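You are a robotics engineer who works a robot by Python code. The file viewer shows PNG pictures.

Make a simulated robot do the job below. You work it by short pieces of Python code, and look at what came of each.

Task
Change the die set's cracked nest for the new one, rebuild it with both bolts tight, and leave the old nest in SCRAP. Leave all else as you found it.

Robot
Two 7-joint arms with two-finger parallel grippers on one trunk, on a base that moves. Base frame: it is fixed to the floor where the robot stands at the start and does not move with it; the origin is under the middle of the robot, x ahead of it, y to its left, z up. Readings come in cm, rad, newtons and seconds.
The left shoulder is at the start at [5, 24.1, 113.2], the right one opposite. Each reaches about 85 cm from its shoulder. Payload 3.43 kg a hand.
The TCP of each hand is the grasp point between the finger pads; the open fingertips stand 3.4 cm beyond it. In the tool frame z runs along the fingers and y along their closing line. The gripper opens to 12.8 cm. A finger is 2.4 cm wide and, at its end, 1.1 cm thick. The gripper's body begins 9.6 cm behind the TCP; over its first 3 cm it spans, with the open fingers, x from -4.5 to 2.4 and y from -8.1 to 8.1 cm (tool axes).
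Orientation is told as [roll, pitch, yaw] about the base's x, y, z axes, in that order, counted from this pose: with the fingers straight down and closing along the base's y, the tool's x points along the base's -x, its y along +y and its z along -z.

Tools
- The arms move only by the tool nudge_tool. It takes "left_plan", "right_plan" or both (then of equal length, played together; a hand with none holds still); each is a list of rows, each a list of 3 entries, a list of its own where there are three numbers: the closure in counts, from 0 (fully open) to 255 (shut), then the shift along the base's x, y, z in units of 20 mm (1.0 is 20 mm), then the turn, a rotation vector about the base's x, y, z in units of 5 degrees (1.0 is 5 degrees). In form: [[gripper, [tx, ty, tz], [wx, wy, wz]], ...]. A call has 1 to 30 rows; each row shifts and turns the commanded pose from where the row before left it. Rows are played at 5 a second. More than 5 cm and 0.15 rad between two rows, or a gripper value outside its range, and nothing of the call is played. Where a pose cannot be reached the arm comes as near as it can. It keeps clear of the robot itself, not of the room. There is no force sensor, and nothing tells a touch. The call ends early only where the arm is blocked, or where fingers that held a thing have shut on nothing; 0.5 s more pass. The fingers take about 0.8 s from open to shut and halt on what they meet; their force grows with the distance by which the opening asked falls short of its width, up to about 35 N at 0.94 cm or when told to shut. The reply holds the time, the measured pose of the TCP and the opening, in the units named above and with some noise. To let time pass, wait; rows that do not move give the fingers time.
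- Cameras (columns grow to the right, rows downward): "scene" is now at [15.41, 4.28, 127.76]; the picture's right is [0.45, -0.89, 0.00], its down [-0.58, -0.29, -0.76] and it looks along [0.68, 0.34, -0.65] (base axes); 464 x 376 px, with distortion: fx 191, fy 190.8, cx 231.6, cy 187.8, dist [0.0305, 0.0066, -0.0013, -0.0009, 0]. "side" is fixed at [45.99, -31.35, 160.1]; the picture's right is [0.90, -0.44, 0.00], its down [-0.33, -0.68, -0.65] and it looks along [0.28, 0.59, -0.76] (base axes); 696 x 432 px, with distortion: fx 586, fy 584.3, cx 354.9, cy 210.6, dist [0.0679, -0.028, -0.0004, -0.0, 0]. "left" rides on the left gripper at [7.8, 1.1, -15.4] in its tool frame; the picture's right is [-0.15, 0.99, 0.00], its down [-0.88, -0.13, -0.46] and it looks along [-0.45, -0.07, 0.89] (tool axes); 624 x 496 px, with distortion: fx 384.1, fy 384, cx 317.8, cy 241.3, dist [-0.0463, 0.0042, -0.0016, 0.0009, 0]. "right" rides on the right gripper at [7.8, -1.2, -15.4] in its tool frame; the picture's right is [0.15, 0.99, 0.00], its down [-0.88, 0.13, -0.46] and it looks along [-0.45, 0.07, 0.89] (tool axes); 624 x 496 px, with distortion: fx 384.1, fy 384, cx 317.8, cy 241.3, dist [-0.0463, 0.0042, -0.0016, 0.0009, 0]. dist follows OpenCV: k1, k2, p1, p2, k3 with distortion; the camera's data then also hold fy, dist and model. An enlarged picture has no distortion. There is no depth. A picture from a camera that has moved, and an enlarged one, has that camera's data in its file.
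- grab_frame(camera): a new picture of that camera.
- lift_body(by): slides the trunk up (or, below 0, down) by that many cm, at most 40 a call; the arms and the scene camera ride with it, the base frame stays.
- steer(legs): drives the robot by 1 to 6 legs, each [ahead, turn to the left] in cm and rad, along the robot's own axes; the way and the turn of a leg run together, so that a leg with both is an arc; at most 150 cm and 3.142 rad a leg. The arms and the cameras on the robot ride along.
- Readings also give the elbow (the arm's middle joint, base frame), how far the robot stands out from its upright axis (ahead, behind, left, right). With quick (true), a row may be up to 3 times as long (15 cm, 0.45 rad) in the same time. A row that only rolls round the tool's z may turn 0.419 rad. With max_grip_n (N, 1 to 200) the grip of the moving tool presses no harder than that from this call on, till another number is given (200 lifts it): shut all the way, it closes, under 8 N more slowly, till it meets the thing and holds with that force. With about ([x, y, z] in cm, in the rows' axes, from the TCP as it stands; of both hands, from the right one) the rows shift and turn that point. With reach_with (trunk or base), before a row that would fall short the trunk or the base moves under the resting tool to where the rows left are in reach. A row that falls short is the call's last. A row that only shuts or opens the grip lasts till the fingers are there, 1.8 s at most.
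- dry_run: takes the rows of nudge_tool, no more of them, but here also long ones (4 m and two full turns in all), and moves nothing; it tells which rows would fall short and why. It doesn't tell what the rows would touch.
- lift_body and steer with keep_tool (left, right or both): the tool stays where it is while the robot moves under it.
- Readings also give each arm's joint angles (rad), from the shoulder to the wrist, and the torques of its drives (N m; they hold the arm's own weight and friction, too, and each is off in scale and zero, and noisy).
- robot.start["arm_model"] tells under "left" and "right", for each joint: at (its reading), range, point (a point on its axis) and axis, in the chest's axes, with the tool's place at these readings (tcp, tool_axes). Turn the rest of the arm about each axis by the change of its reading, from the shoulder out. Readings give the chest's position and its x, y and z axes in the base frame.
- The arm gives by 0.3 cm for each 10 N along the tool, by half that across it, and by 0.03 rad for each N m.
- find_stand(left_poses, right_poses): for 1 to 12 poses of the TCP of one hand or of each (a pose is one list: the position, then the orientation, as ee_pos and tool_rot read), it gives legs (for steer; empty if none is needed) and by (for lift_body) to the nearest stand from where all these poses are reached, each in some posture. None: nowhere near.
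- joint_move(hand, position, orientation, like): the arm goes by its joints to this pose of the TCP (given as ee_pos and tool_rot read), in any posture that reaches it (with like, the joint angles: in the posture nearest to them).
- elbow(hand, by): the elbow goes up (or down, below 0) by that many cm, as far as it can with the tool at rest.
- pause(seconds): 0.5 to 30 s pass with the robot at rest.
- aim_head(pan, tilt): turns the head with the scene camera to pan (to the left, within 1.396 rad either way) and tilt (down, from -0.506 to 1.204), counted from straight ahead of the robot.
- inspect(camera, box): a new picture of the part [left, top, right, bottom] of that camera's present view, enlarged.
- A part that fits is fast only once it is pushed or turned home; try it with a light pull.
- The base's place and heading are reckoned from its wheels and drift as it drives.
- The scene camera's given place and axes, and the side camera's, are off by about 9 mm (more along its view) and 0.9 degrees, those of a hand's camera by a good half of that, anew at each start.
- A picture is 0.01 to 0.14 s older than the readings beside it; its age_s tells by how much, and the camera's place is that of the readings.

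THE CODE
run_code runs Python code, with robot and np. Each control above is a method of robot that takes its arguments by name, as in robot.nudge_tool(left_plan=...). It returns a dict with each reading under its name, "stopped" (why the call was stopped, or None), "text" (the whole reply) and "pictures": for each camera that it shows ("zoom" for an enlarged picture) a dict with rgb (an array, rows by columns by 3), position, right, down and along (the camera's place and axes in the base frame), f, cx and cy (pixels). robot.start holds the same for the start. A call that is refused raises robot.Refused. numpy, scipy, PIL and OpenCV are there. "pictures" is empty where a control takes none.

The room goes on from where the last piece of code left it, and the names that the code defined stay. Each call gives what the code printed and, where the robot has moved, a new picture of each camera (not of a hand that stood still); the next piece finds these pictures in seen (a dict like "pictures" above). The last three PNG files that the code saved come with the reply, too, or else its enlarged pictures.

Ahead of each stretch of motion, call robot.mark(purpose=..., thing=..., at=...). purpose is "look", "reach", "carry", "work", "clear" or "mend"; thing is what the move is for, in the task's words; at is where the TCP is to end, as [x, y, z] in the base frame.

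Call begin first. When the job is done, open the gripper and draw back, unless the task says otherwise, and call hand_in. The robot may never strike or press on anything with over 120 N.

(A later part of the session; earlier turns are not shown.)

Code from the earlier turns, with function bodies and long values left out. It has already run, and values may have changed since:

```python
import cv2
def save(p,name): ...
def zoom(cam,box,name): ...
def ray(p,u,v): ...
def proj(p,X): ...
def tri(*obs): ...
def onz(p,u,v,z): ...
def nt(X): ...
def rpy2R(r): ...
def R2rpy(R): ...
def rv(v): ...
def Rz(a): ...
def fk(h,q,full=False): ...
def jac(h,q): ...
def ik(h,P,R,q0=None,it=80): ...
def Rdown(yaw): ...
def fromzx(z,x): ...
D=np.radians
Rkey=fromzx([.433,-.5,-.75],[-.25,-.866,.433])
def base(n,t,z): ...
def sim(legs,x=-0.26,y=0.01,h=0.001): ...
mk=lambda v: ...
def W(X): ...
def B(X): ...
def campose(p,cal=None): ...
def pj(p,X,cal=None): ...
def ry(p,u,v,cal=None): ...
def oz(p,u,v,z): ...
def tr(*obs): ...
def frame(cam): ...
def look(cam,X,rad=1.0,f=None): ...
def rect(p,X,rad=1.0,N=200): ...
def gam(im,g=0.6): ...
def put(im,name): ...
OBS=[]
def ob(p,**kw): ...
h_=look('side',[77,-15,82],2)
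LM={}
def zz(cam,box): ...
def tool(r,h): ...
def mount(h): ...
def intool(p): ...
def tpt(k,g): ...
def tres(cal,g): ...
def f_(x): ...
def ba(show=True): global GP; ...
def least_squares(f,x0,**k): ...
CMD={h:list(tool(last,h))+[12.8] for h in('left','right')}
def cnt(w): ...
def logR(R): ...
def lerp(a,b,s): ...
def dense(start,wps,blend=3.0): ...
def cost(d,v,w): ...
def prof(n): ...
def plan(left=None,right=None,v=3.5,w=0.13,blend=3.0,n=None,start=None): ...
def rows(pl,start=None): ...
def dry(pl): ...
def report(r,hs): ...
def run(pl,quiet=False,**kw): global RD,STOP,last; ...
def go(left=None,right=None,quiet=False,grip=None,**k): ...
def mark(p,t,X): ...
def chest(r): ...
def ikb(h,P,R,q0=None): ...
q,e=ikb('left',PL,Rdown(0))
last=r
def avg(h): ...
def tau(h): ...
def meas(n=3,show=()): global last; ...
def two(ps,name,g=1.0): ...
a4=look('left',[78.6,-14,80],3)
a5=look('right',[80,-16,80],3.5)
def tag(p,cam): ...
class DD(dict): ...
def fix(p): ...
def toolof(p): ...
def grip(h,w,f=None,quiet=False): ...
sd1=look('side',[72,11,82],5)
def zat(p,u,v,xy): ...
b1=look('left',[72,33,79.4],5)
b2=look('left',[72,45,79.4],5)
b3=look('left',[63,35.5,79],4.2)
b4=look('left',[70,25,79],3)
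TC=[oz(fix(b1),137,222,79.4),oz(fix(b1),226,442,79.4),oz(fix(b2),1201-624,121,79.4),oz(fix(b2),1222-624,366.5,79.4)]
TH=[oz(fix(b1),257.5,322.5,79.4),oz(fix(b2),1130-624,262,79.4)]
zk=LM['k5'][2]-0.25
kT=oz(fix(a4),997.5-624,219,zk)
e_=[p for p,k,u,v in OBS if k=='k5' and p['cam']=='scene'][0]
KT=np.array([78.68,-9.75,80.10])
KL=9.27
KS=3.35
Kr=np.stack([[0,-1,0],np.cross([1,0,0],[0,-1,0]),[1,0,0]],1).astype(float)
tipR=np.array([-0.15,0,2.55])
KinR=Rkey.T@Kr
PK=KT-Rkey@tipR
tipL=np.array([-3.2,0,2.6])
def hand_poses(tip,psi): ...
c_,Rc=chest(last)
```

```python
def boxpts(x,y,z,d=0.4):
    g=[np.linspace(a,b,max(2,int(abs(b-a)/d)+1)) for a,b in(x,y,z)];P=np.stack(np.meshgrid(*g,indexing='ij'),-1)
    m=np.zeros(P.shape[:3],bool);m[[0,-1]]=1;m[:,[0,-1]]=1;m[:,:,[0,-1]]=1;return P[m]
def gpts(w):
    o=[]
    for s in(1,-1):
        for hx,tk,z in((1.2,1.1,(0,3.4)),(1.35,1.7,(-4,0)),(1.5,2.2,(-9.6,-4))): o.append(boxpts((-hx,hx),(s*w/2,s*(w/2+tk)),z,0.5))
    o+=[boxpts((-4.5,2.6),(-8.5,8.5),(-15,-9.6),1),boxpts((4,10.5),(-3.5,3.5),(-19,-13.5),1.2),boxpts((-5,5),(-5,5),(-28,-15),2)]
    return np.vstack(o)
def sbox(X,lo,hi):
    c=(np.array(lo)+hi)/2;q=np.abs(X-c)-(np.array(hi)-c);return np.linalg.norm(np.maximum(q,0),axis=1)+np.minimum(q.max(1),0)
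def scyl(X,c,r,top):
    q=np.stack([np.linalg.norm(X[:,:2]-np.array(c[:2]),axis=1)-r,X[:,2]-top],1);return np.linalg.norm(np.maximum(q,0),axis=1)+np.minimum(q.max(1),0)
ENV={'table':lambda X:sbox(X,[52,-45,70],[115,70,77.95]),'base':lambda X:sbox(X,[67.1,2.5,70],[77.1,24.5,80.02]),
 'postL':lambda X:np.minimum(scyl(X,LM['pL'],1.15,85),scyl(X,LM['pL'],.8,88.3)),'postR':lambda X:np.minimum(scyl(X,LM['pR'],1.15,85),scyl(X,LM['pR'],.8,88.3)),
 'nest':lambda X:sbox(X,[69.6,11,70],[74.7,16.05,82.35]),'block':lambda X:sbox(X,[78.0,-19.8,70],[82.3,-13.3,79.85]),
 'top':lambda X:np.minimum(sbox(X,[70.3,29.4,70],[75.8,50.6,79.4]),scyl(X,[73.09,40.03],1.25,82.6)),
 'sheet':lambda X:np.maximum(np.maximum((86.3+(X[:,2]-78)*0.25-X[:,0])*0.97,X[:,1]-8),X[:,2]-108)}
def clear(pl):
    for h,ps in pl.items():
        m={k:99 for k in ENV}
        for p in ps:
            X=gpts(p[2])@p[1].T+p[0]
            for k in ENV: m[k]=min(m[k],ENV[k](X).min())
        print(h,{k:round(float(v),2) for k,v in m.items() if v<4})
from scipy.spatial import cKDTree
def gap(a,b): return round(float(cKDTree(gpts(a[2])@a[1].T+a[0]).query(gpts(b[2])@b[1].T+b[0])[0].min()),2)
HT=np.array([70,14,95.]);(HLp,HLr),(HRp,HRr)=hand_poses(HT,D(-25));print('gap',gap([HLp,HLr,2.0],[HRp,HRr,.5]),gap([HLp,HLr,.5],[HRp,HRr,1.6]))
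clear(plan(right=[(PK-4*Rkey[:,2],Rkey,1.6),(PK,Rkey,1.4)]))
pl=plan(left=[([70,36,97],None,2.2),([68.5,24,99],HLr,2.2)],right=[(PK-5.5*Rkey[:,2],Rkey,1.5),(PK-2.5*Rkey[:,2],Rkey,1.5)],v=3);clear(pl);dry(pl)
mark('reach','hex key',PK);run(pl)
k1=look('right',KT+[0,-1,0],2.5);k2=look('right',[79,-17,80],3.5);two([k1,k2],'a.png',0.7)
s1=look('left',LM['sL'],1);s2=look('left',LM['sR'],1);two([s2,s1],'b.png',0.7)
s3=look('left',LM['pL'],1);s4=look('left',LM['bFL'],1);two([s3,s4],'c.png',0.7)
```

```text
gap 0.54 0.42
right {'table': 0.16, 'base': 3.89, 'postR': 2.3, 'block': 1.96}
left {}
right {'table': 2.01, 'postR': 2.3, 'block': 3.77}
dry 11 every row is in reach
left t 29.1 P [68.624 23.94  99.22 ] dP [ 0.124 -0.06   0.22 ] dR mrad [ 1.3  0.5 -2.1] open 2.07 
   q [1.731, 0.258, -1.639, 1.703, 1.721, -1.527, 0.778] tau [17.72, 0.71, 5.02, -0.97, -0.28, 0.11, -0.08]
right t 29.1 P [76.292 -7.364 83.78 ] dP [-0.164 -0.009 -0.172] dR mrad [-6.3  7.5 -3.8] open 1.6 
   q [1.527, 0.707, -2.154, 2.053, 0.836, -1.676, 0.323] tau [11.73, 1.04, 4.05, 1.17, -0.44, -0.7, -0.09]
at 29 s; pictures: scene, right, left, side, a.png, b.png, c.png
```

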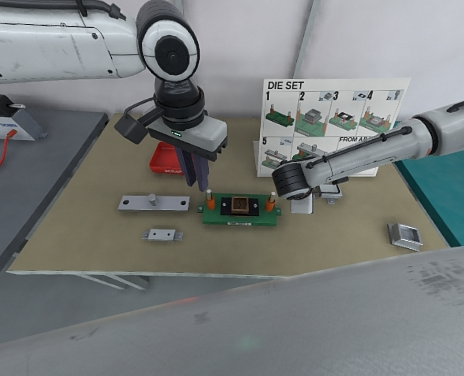

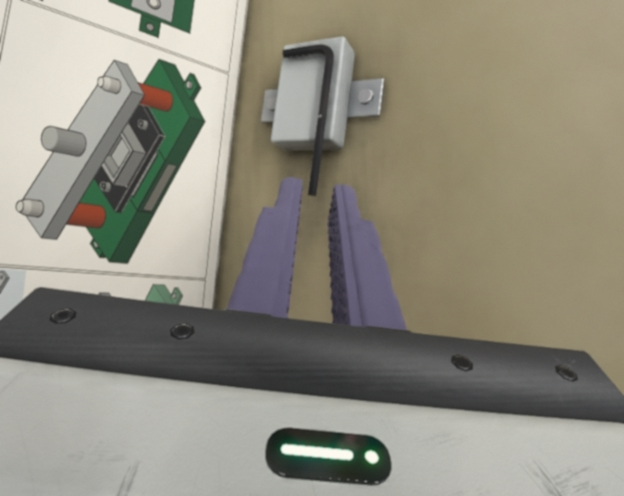

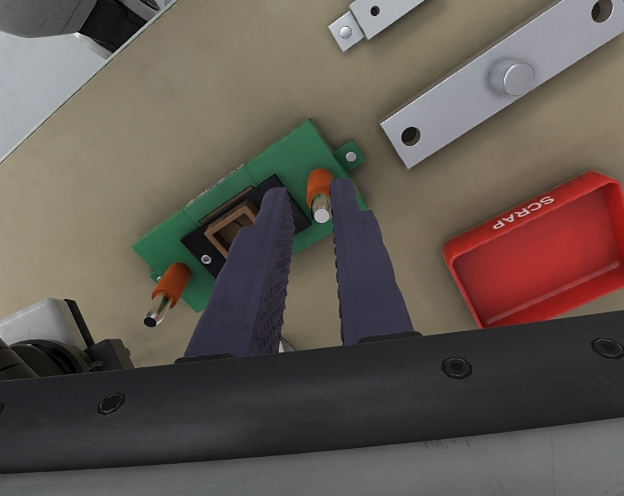

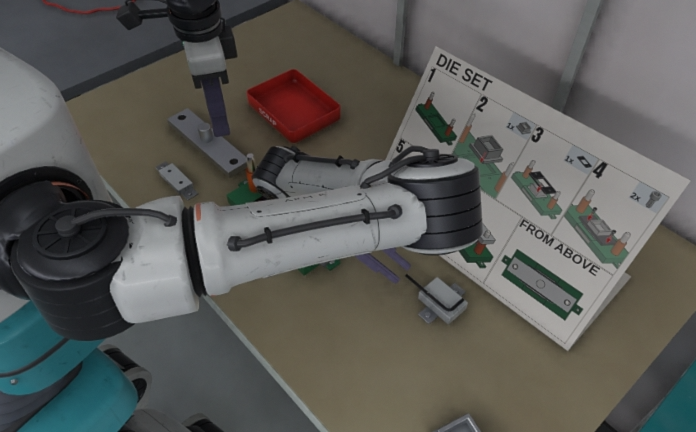

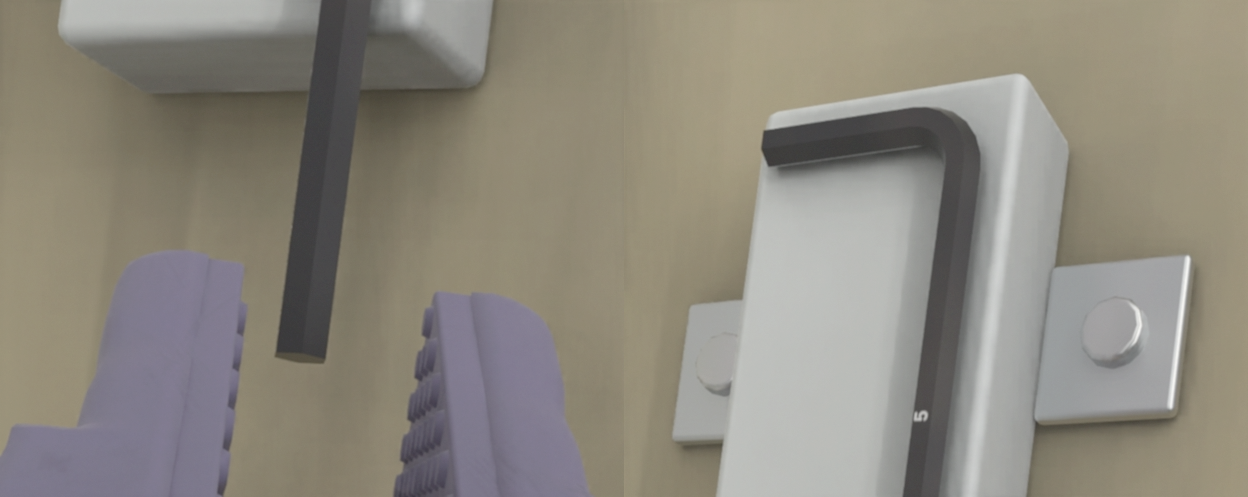

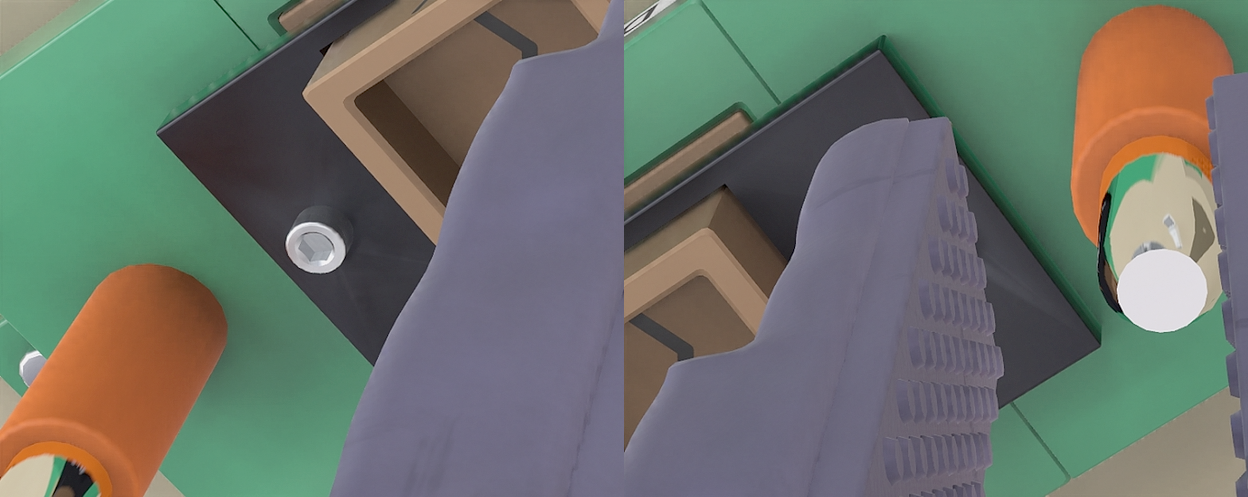

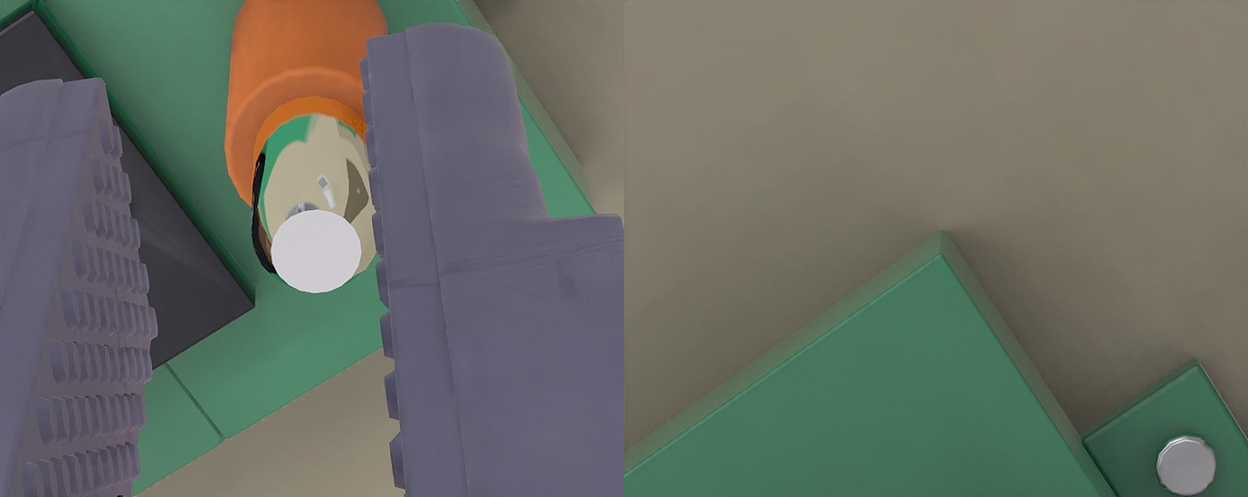

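```python
ob(k1,kT=(300.5,357.5));ob(k2,k5=(921.5-624,416),rKF=(1112-624,330))
ob(s2,sR=(315.5,247.5),cFR=(156.5,134),oFR=(302,95))
ob(s1,cFL=(880-624,49),cBL=(1101-624,345),oFL=(708-624,226))
ob(s3,pL=(316,251));ob(s4,bFL=(940-624,252),rDL=(1186-624,467))
ba(['kT','k5','sR','sL','pL','cFL','oFL'])
P,R=toolof(fix(k1));print(P,P-CMD['right'][0],logR(R@Rkey.T)*1000,'tip in tool',R.T@(LM['kT']-P))
P2,R2=toolof(fix(s1));print(P2-CMD['left'][0],logR(R2@CMD['left'][1].T)*1000)
```

```text
cost 40.8 n 211 outliers [] GP [1.17  0.063 3.402]
left [0.332 0.335 0.691] [ 2.059 -0.707  3.477  0.346] sd [0.025 0.045 0.077]
right [ 0.228  0.484 -0.837] [-6.599 -5.368  0.771 -2.312] sd [0.02  0.049 0.088]
scene [-0.13   0.729 -0.321] [ -3.079   8.567 -19.266   0.623] sd [0.151 0.256 0.241]
side [ 0.556 -0.129  0.579] [-5.311  5.981 -5.514 -0.004] sd [0.308 0.344 0.43 ]
cFL [69.17 19.31 80.8 ] [0.049 0.039 0.099]
k5 [ 78.715 -14.475  80.34 ] [0.062 0.064 0.093]
kT [78.677 -9.711 80.114] [0.061 0.059 0.094]
oFL [69.622 16.003 82.367] [0.049 0.042 0.1  ]
pL [72.068 22.34  88.278] [0.044 0.034 0.088]
sL [72.09  18.256 81.437] [0.062 0.061 0.103]
sR [72.127  8.821 81.437] [0.053 0.048 0.101]
[76.32  -7.393 83.856] [-0.136 -0.039 -0.096] [-7.459  5.911 -2.897] tip in tool [-0.242 -0.194  4.984]
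[ 0.08  -0.078  0.184] [ 2.683  0.204 -1.451]
at 29 s; pictures: none, as the robot has not moved
```

```python
d_=R@(R.T@(LM['kT']-P)-[-0.2,0,2.58])
go(right=[(CMD['right'][0]+d_,)],v=0.9)
k3=look('right',KT+[0,-3,0],4)
grip('right',0)
KEY0=list(CMD['right'])
k4=look('right',KT+[0,-3,0],4);two([k3,k4],'a.png',0.7)
k5=look('side',KT+[0,-3,0],3);put(gam(k5['rgb']),'b.png')
```

```text
right t 30.2 P [77.538 -8.395 82.17 ] dP [-0.124  0.141 -0.06 ] dR mrad [-6.4  7.4 -2.8] open 1.6 
   q [1.501, 0.721, -2.171, 1.995, 0.798, -1.62, 0.293] tau [11.24, 1.16, 3.98, 1.05, -0.47, -0.73, -0.06]
right t 31.0 P [77.506 -8.396 82.15 ] dP [-0.155  0.14  -0.08 ] dR mrad [-4.3 -3.4 -0. ] open 0.4 
   q [1.499, 0.721, -2.173, 1.998, 0.787, -1.623, 0.304] tau [11.45, 0.55, 4.15, 0.85, -0.38, -0.76, -0.07]
at 31 s; pictures: scene, right, side, a.png, b.png
```

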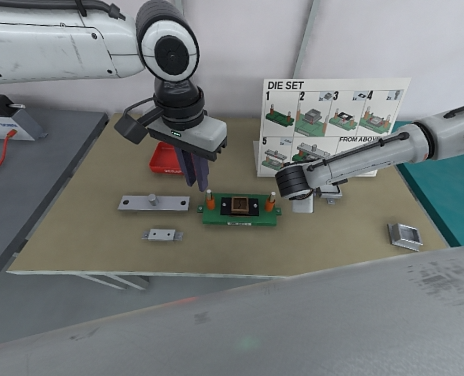

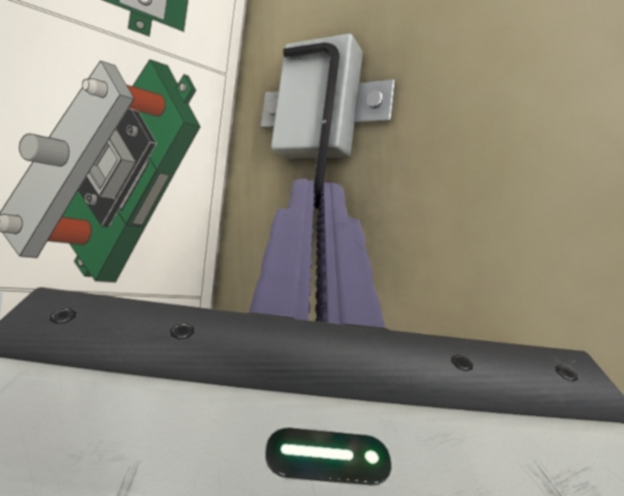

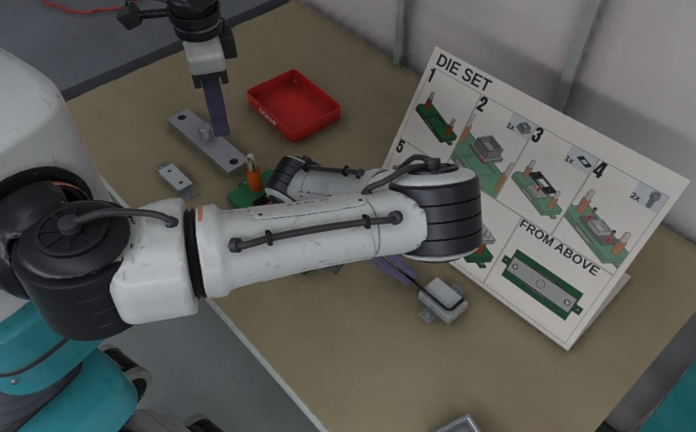

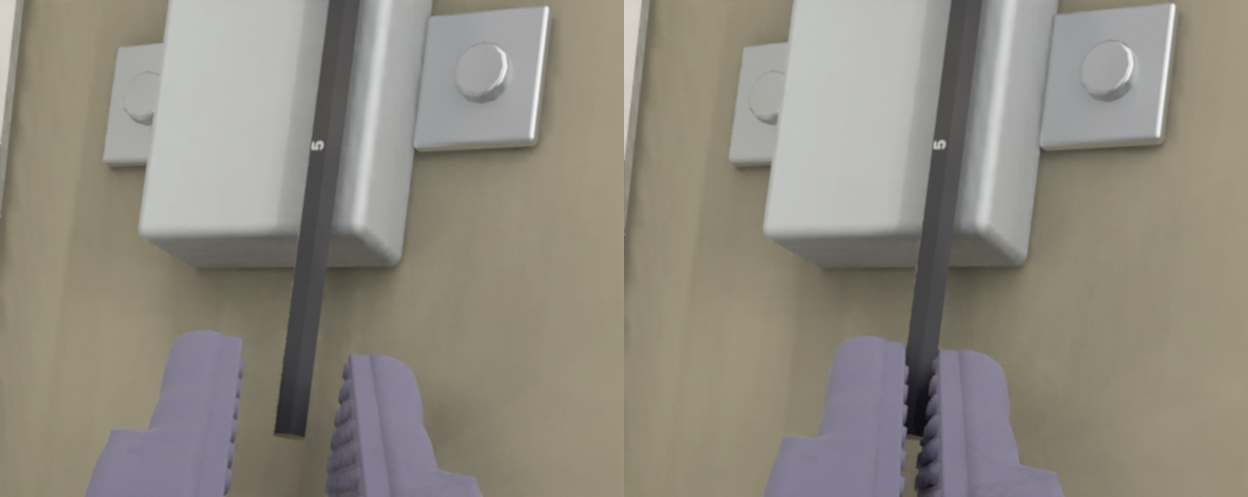

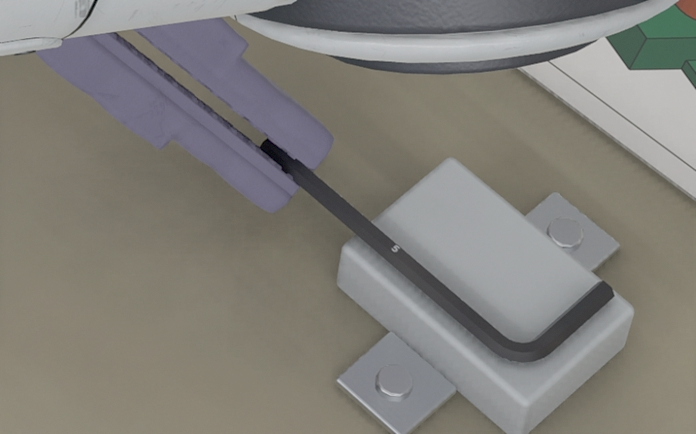

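```python
ob(k3,k5=(317.5,146),rKF=(481.5,69),kT=(289.5,435.5));ba(False)
P,R=toolof(fix(k3));tipR=R.T@(LM['kT']-P);print('tip in right',tipR,logR(R@Rkey.T)*1000,P-KEY0[0]);tipR[1]=0
HT=np.array([70,14,93.5]);(HLp,HLr),(HRp,HRr)=hand_poses(HT,D(-25))
def keypts(P,R,tip,K):
    pts=np.array([[s,0,0] for s in np.linspace(0,KL,12)]+[[KL,0,s] for s in np.linspace(0,KS,5)]);return (pts@K.T+tip)@R.T+P
mid=lerp([0,Rkey,0],[0,HRr,0],0.45)[1]
pl=plan(right=[(KEY0[0]+[0,0,4],),([73,-2,93],mid),(HRp,HRr)],left=[(HLp+[0,0,3],HLr,2.2)],v=2.5,w=0.12);clear(pl)
print(min(gap(a,b) for a,b in zip(pl['left'],pl['right'])))
print([round(float(min(min(ENV[k](keypts(p[0],p[1],tipR,KinR)).min() for k in ENV),cKDTree(gpts(l[2])@l[1].T+l[0]).query(keypts(p[0],p[1],tipR,KinR))[0].min())),1) for p,l in zip(pl['right'],pl['left'])])
dry(pl)
```

```text
cost 41.7 n 217 outliers [] GP [1.17  0.062 3.405]
left [0.333 0.334 0.693] [ 2.078 -0.74   3.486  0.433] sd [0.025 0.045 0.076]
right [ 0.228  0.483 -0.836] [-6.604 -5.341  0.785 -2.186] sd [0.02  0.048 0.088]
scene [-0.131  0.729 -0.308] [ -3.167   8.479 -19.237   0.64 ] sd [0.151 0.256 0.24 ]
side [ 0.557 -0.131  0.622] [-5.308  5.841 -5.47   0.008] sd [0.308 0.344 0.426]
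tip in right [-0.097  0.079  2.666] [-6.098  6.875 -3.138] [-0.083  0.1   -0.044]
left {}
right {'table': 1.28, 'postR': 1.84, 'block': 2.07}
1.45
[1.0, 2.2, 3.7, 4.0, 3.8, 3.8, 4.4, 5.4, 5.7, 5.9, 6.1, 5.3, 4.3, 3.4, 2.8, 2.9, 3.5, 4.4, 5.5, 4.5, 3.1, 2.6, 2.4, 2.5]
dry 24 every row is in reach
at 31 s; pictures: scene, side
```

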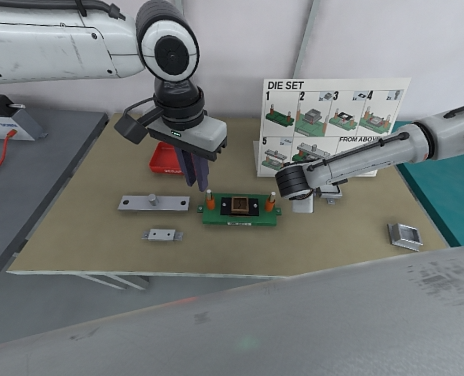

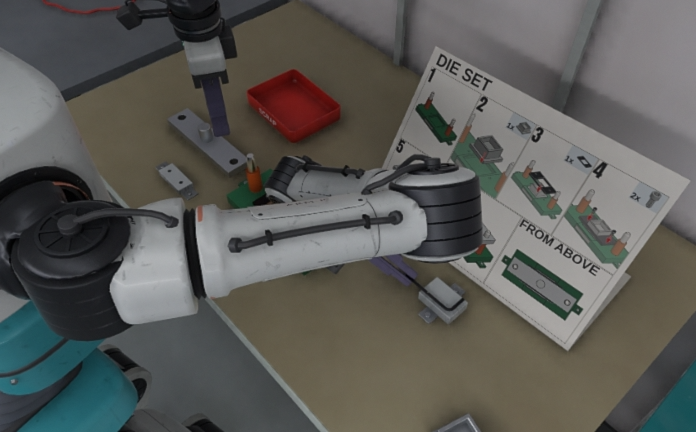

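```python
pl['left']=[list(CMD['left'])]*14+plan(left=[(HLp+[0,0,3],HLr,2.2)],n=10)['left']
print([gap(a,b) for a,b in zip(pl['left'],pl['right'])])
KEYPATH=pl['right']
mark('carry','hex key',HRp);run(pl)
m1=look('left',HT+HLr[:,0]*2,2);m2=look('left',HT+HLr[:,0]*8+[0,0,-1],2);two([m1,m2],'a.png',0.6)
m3=look('right',HT+HLr[:,0]*5+[0,0,0],6);m4=look('side',HT+HLr[:,0]*4,5);put(gam(m3['rgb']),'b.png');put(gam(m4['rgb']),'c.png')
```

```text
[6.72, 5.98, 5.11, 4.66, 4.52, 4.33, 5.04, 6.74, 8.51, 8.13, 8.31, 8.77, 9.03, 9.16, 8.92, 8.38, 7.48, 6.18, 4.92, 3.97, 2.91, 2.0, 1.57, 1.45]
left t 36.2 P [67.184 15.278 99.14 ] dP [ 0.084 -0.074  0.04 ] dR mrad [ 1.3  0.5 -0.1] open 2.07 
   q [1.742, 0.012, -1.632, 1.587, 1.742, -1.513, 0.908] tau [16.17, 1.66, 4.83, -1.06, -0.35, 0.14, -0.13]
right t 36.2 P [70.377 11.585 94.72 ] dP [ 0.108 -0.037  0.041] dR mrad [ 3.8 -3.6  1.3] open 0.4 
   q [1.152, 1.19, -1.548, 1.951, 2.489, -0.675, 0.384] tau [9.35, 3.53, 5.82, 1.62, 0.69, -0.1, -0.05]
at 36 s; pictures: scene, right, left, side, a.png, b.png, c.png
```

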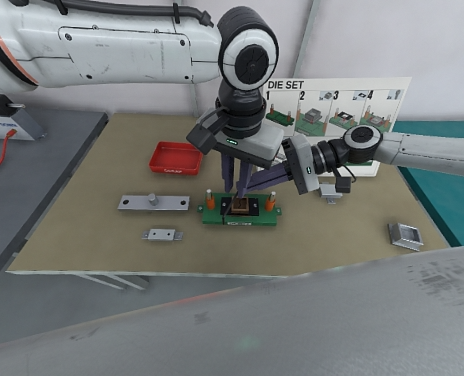

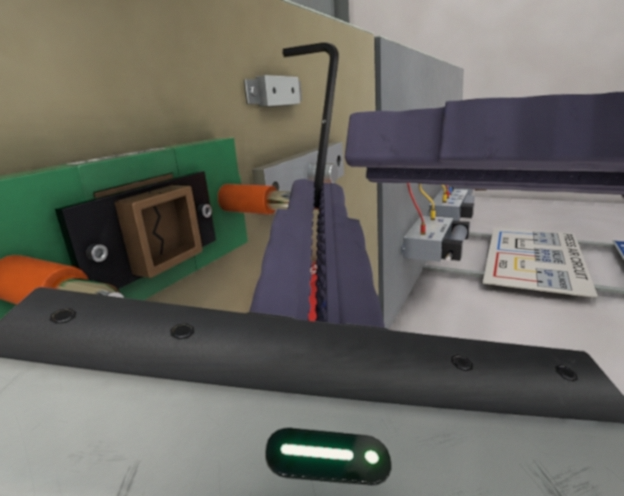

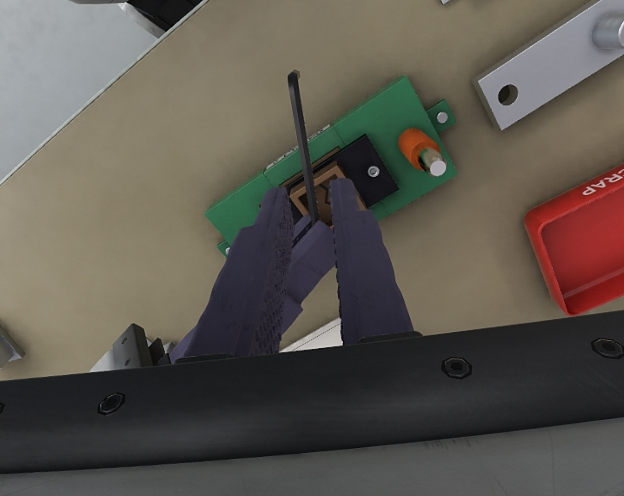

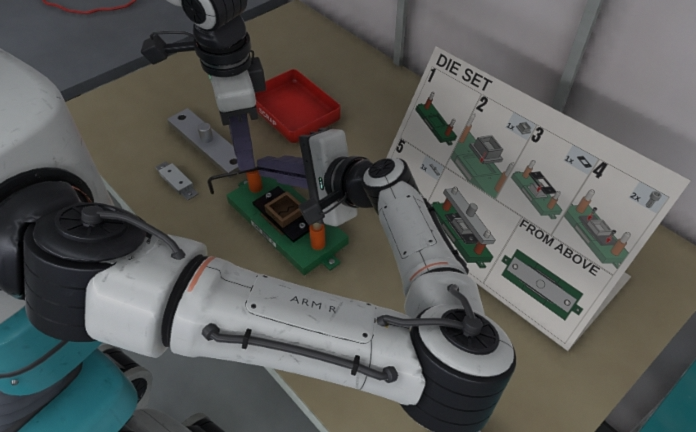

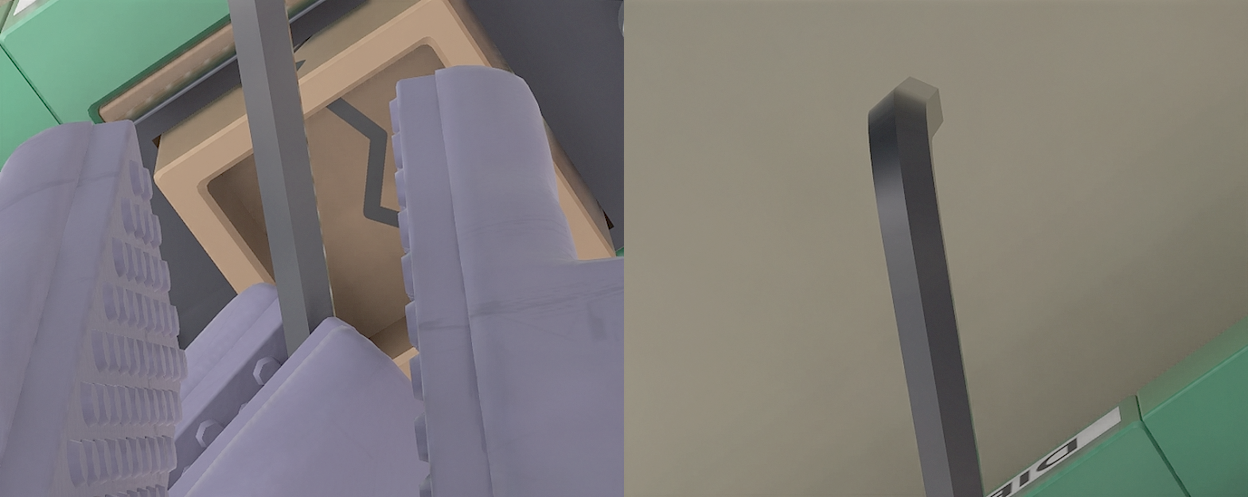

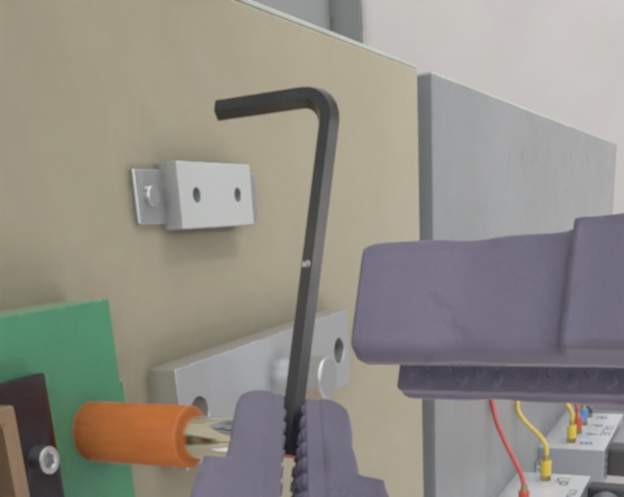

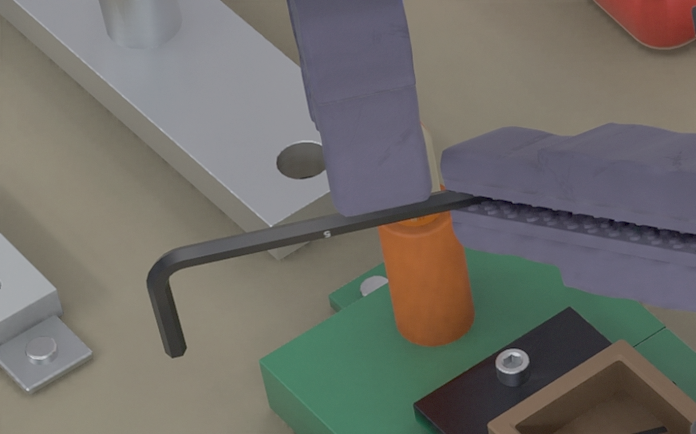

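```python
n1=look('left',(LM['sL']+[0,2.5,2]),1);n2=look('left',LM['bFR']+[1,2,0],1);two([n2,n1],'a.png',0.7)
n3=look('right',LM['sR']+[0,0.5,0],1);n4=look('right',LM['sL']+[-1,0,0],1);two([n3,n4],'b.png',0.7)
n5=look('right',[63,35.5,79],1);n6=look('left',LM['bFL']+[2,0,0],1);two([n5,n6],'c.png',0.8)
```

```text
at 36 s; pictures: a.png, b.png, c.png
```

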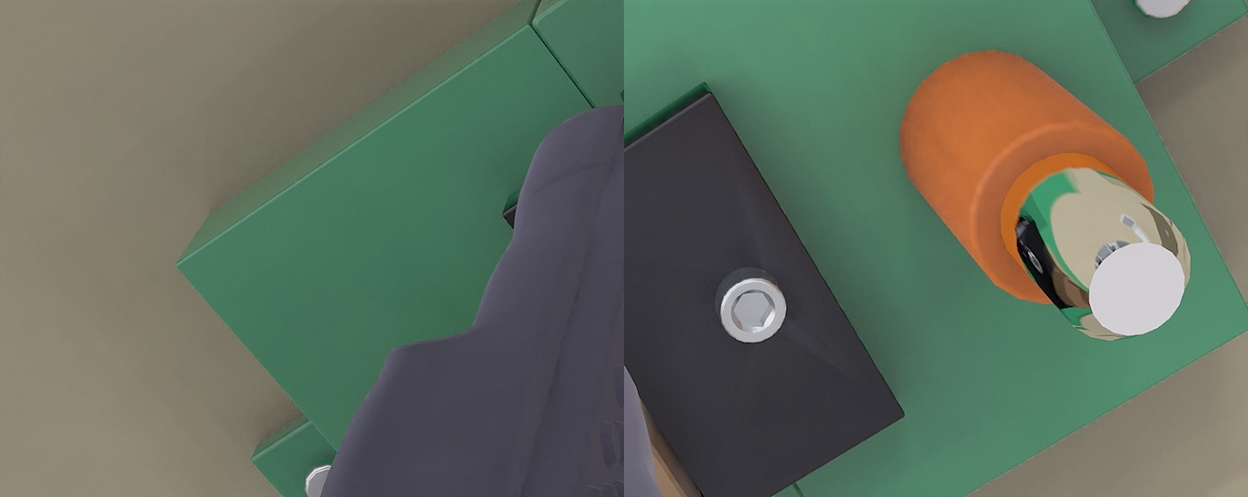

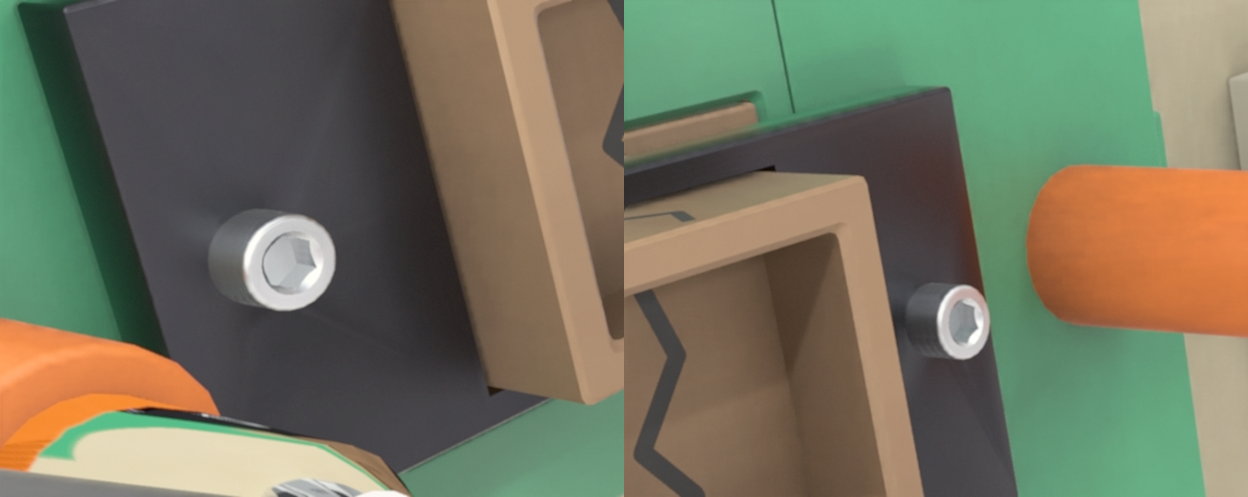

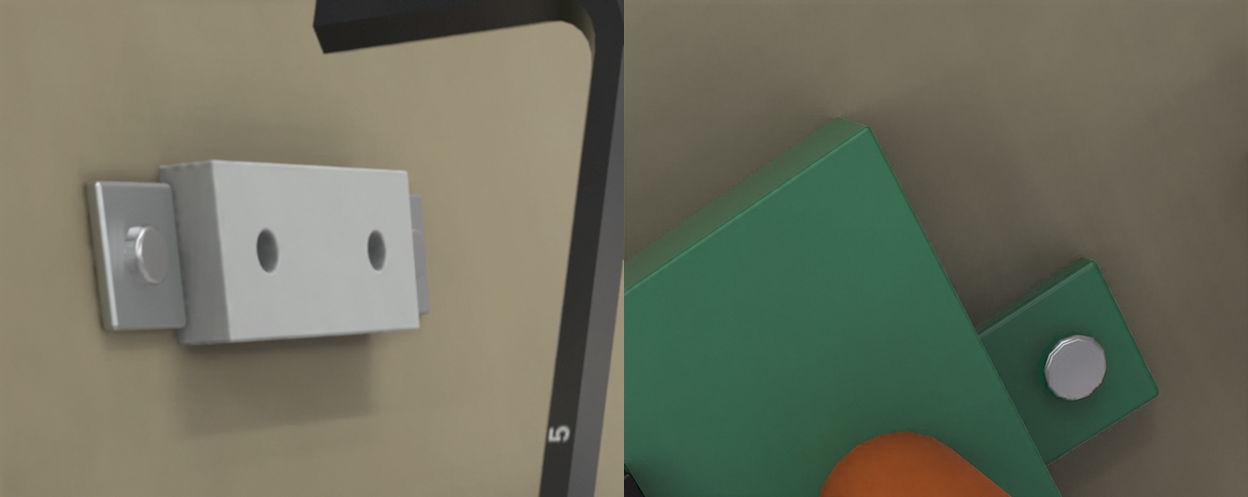

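```python
ob(n2,bFR=(177,266),cFR=(503,216));ob(n1,sL=(753.5-624,310.5),pL=(1136.5-624,288.5),cFL=(711-624,92),cBL=(905-624,415))
ob(n3,sR=(290,262.5),cFR=(66,9));ob(n4,sL=(965-624,322),cFL=(948-624,87))
ob(n5,hR=(267.5,250.5),hL=(377,249.5),cHFR=(213,161),cHFL=(407,171),cHBL=(419,328),cHBR=(230,341),rHR=(152,254.5))
ob(n6,bFL=(868-624,127),rDL=(1076.5-624,369.5));ob(m4,sL=(512,361))
ba(['sL','sR','pL','pR','cFL','cFR','cBL','bFL','bFR','hL','hR'])
print('key 5',tr((fix(m3),306,264),(m4,327,233.5)))
P,R=toolof(fix(m3));Pl,Rl=toolof(fix(m1));tipw=P+R@tipR;Kw=R@KinR
print('tip',tipw,'in left',Rl.T@(tipw-Pl),logR(Rl.T@Kw)*1000)
print('ridge',[Rl.T@(oz(fix(m1),u,v,tipw[2]+0.29)-Pl) for u,v in((308,325),(255,5))],Rl.T@(oz(fix(m2),895-624,150,tipw[2]+0.29)-Pl), Rl.T@(oz(fix(m2),911-624,76,tipw[2]-KS)-Pl))
def hexpat(p,X,ang=None,rad=0.7,N=400,g=1.0):
    im=gam(rect(p,X,rad,N),g).copy()
    if ang is not None:
        s=N/2/rad;c=(N-1)/2
        for k in range(6):
            a=ang+k*np.pi/3
            for r1,r2 in((0.33,0.45),): cv2.line(im,(int(c-np.sin(a)*r1*s),int(c-np.cos(a)*r1*s)),(int(c-np.sin(a)*r2*s),int(c-np.cos(a)*r2*s)),(255,0,0),1)
    return im
put(np.vstack([np.hstack([hexpat(fix(n1),LM['sL']),hexpat(fix(n4),LM['sL']),hexpat(m4,LM['sL'],g=.6)]),np.hstack([hexpat(fix(s2),LM['sR']),hexpat(fix(n3),LM['sR']),hexpat(sd1,LM['sR'],g=.6)])]),'a.png')
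```

```text
cost 48.8 n 257 outliers [('right', 0, 'bFL', array([-1.1,  3.1]))] GP [1.174 0.076 3.392]
left [0.336 0.334 0.607] [ 1.541 -0.836  3.541  1.483] sd [0.024 0.036 0.066]
right [ 0.231  0.481 -0.937] [-7.27  -5.578  0.781 -0.543] sd [0.018 0.038 0.075]
scene [-0.153  0.704 -0.337] [ -2.872   8.57  -18.938   0.603] sd [0.147 0.251 0.238]
side [ 0.46  -0.242  0.613] [-5.739  6.454 -5.206 -0.081] sd [0.278 0.318 0.421]
bFL [67.078 24.528 80.095] [0.039 0.033 0.074]
bFR [67.176  2.564 80.097] [0.043 0.046 0.075]
cBL [75.002 19.355 80.923] [0.043 0.033 0.068]
cFL [69.152 19.336 80.915] [0.037 0.032 0.066]
cFR [69.197  7.771 80.932] [0.036 0.035 0.067]
hL [63.021 37.537 79.111] [0.045 0.041 0.071]
hR [63.034 33.539 79.107] [0.043 0.038 0.07 ]
pL [72.044 22.358 88.373] [0.036 0.029 0.065]
pR [72.076  4.786 88.377] [0.037 0.042 0.065]
sL [72.087 18.271 81.526] [0.038 0.034 0.066]
sR [72.116  8.845 81.522] [0.038 0.035 0.067]
key 5 (array([65.679, 15.686, 93.435]), [0.002, 0.002])
tip [70.062 13.912 93.474] in left [-3.232 -0.007  5.628] [-2.373 -2.815 -0.829]
ridge [array([-1.769, -0.092,  5.341]), array([ 1.435, -0.081,  5.346])] [ 5.857 -0.076  5.353] [ 6.243 -0.069  8.994]
at 36 s; pictures: a.png
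```

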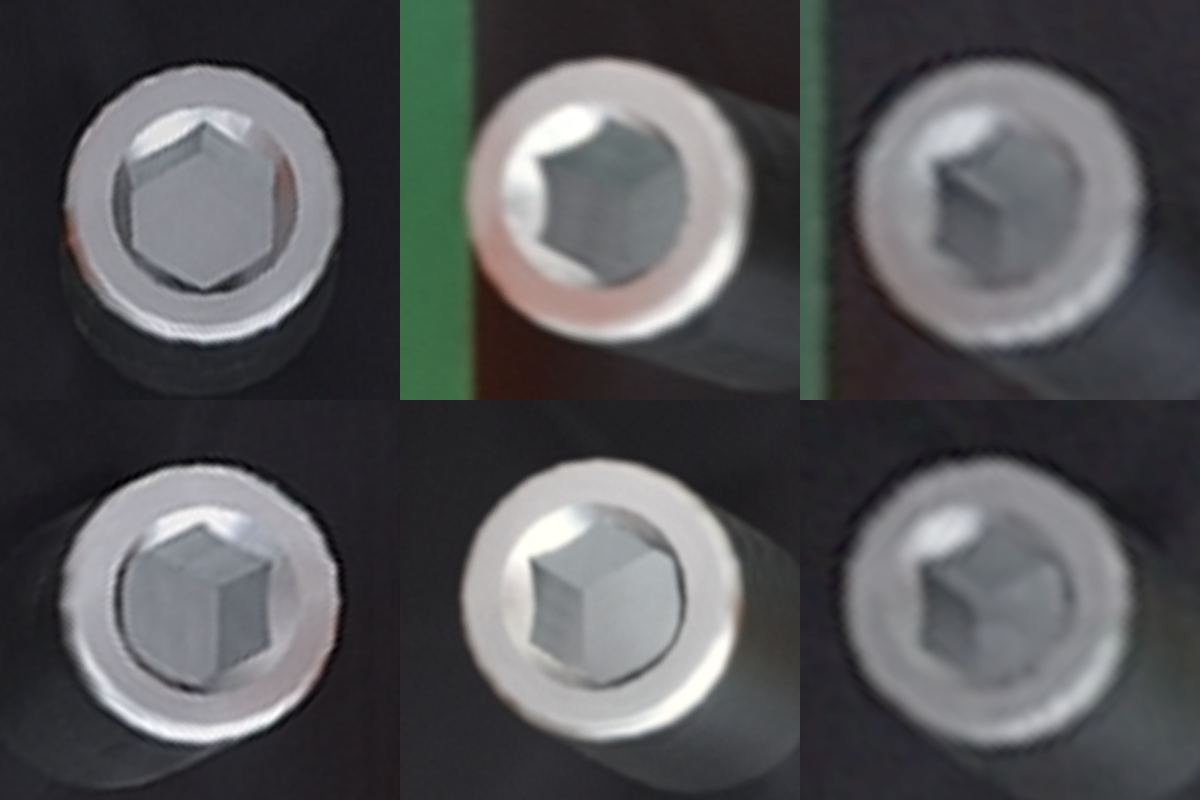

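```python
tgt=CMD['left'][0]+Rl@np.array([0.0,-0.07,5.63-2.3]);print(gap([tgt,HLr,2.0],CMD['right']),gap([tgt,HLr,.4],[HRp,HRr,1.4]))
mark('reach','hex key',tgt)
go(left=[(tgt,None,1.6)],v=1.2)
m5=look('left',HT+HLr[:,0]*2.5,2.5);m6=look('side',HT+HLr[:,0]*3,3);put(np.hstack([gam(m5['rgb'])[:434],gam(m6['rgb'])]),'a.png')
```

```text
0.68 0.52
left t 37.4 P [66.98  15.225 95.85 ] dP [-0.088 -0.074  0.08 ] dR mrad [ 1.3  0.5 -0.1] open 1.69 
   q [1.686, 0.009, -1.676, 1.593, 1.686, -1.468, 0.918] tau [16.57, 1.46, 4.61, -0.33, -0.39, 0.16, -0.13]
at 37 s; pictures: scene, left, side, a.png
```

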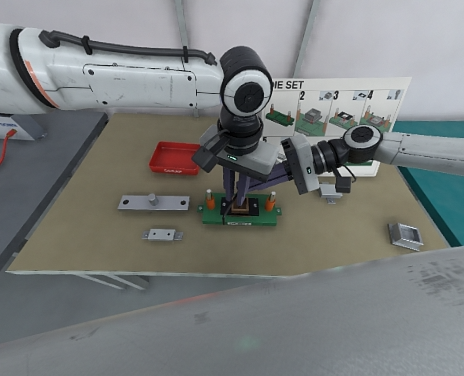

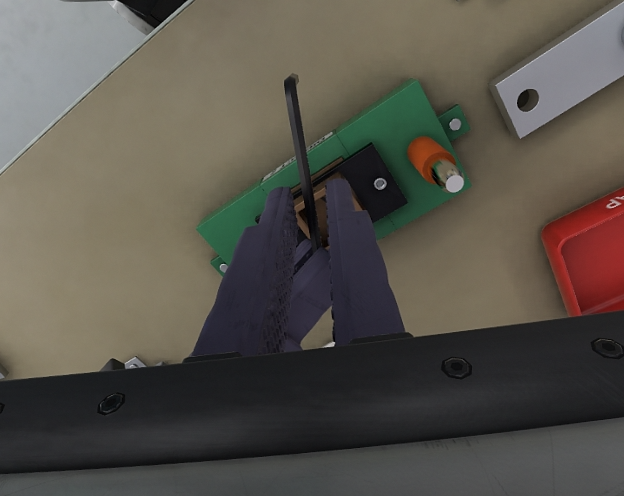

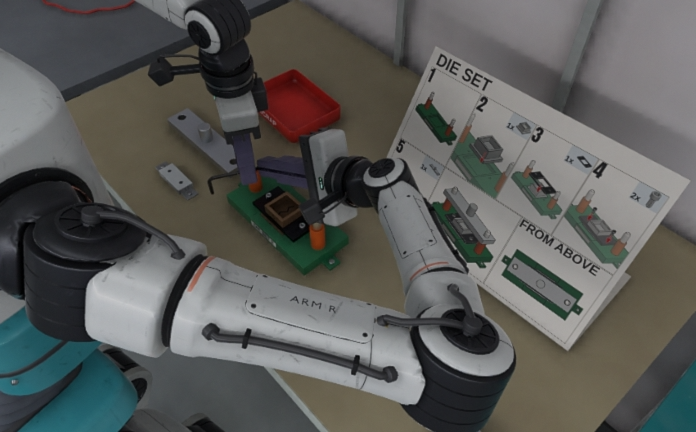

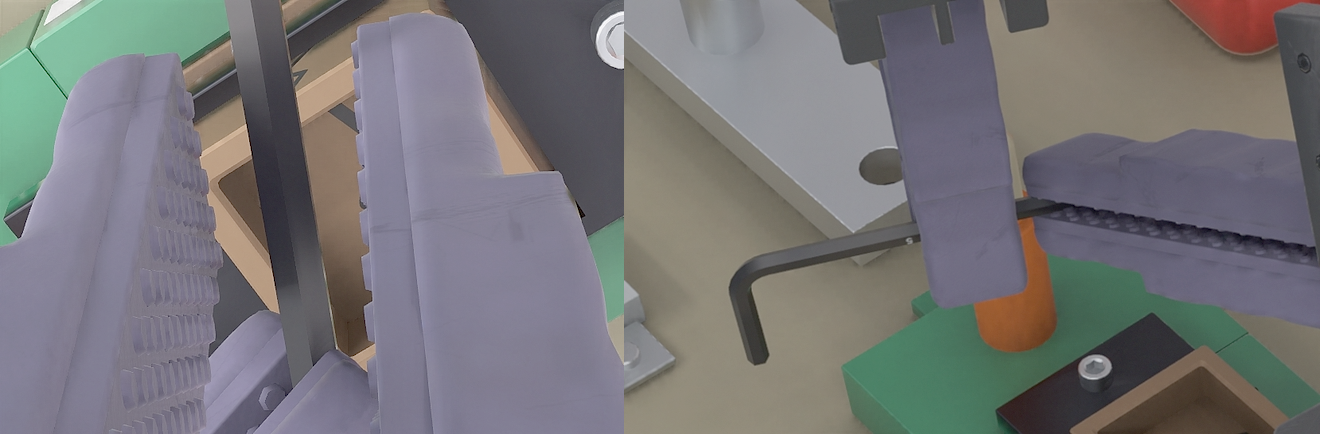

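```python
grip('left',0)
HL0=list(CMD['left']);HR0=list(CMD['right'])
m7=look('left',HT+HLr[:,0]*2.5,2.5);m8=look('right',HT+HLr[:,0]*3,4)
if 0.3<last['left_opening']<0.6:
    PARK=HR0[0]+[0.5,-16,2]
    mark('clear','hex key',PARK)
    grip('right',1.4)
    go(right=[(HR0[0]-4*HRr[:,2],),(PARK,)],v=3)
Pl,Rl=tool(last,'left')
u1=look('left',Pl+Rl@[6,0,4],1);u2=look('right',Pl+Rl@[2,0,3],5);u3=look('side',Pl+Rl@[2,0,3],3);u4=look('left',(LM['sL']+[0,2.5,2]),1);u5=look('right',LM['sR']+[0,4,0],4.5)
two([u1,u4],'a.png',0.6);two([u2,u5],'b.png',0.7);put(gam(u3['rgb']),'c.png')
```

```text
left t 38.1 P [66.97  15.228 95.84 ] dP [-0.098 -0.071  0.07 ] dR mrad [ 1.3  0.5 -2.1] open 0.38 
   q [1.686, 0.007, -1.676, 1.593, 1.684, -1.468, 0.916] tau [17.0, 1.59, 4.99, -0.71, -0.33, 0.13, -0.03]
right t 38.9 P [70.371 11.597 94.73 ] dP [ 0.102 -0.024  0.051] dR mrad [3.5 7.4 3.2] open 1.42 
   q [1.154, 1.185, -1.548, 1.944, 2.492, -0.686, 0.389] tau [8.67, 3.7, 5.71, 1.63, 0.7, 0.0, -0.03]
right t 41.2 P [70.686 -4.439 96.48 ] dP [-0.083 -0.061 -0.199] dR mrad [1.7 2.4 4.8] open 1.42 
   q [1.063, 1.518, -1.44, 1.798, 2.697, -1.103, 0.086] tau [6.47, 5.78, 5.65, 0.73, 0.87, -0.43, -0.01]
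at 41 s; pictures: scene, right, left, side, a.png, b.png, c.png
```

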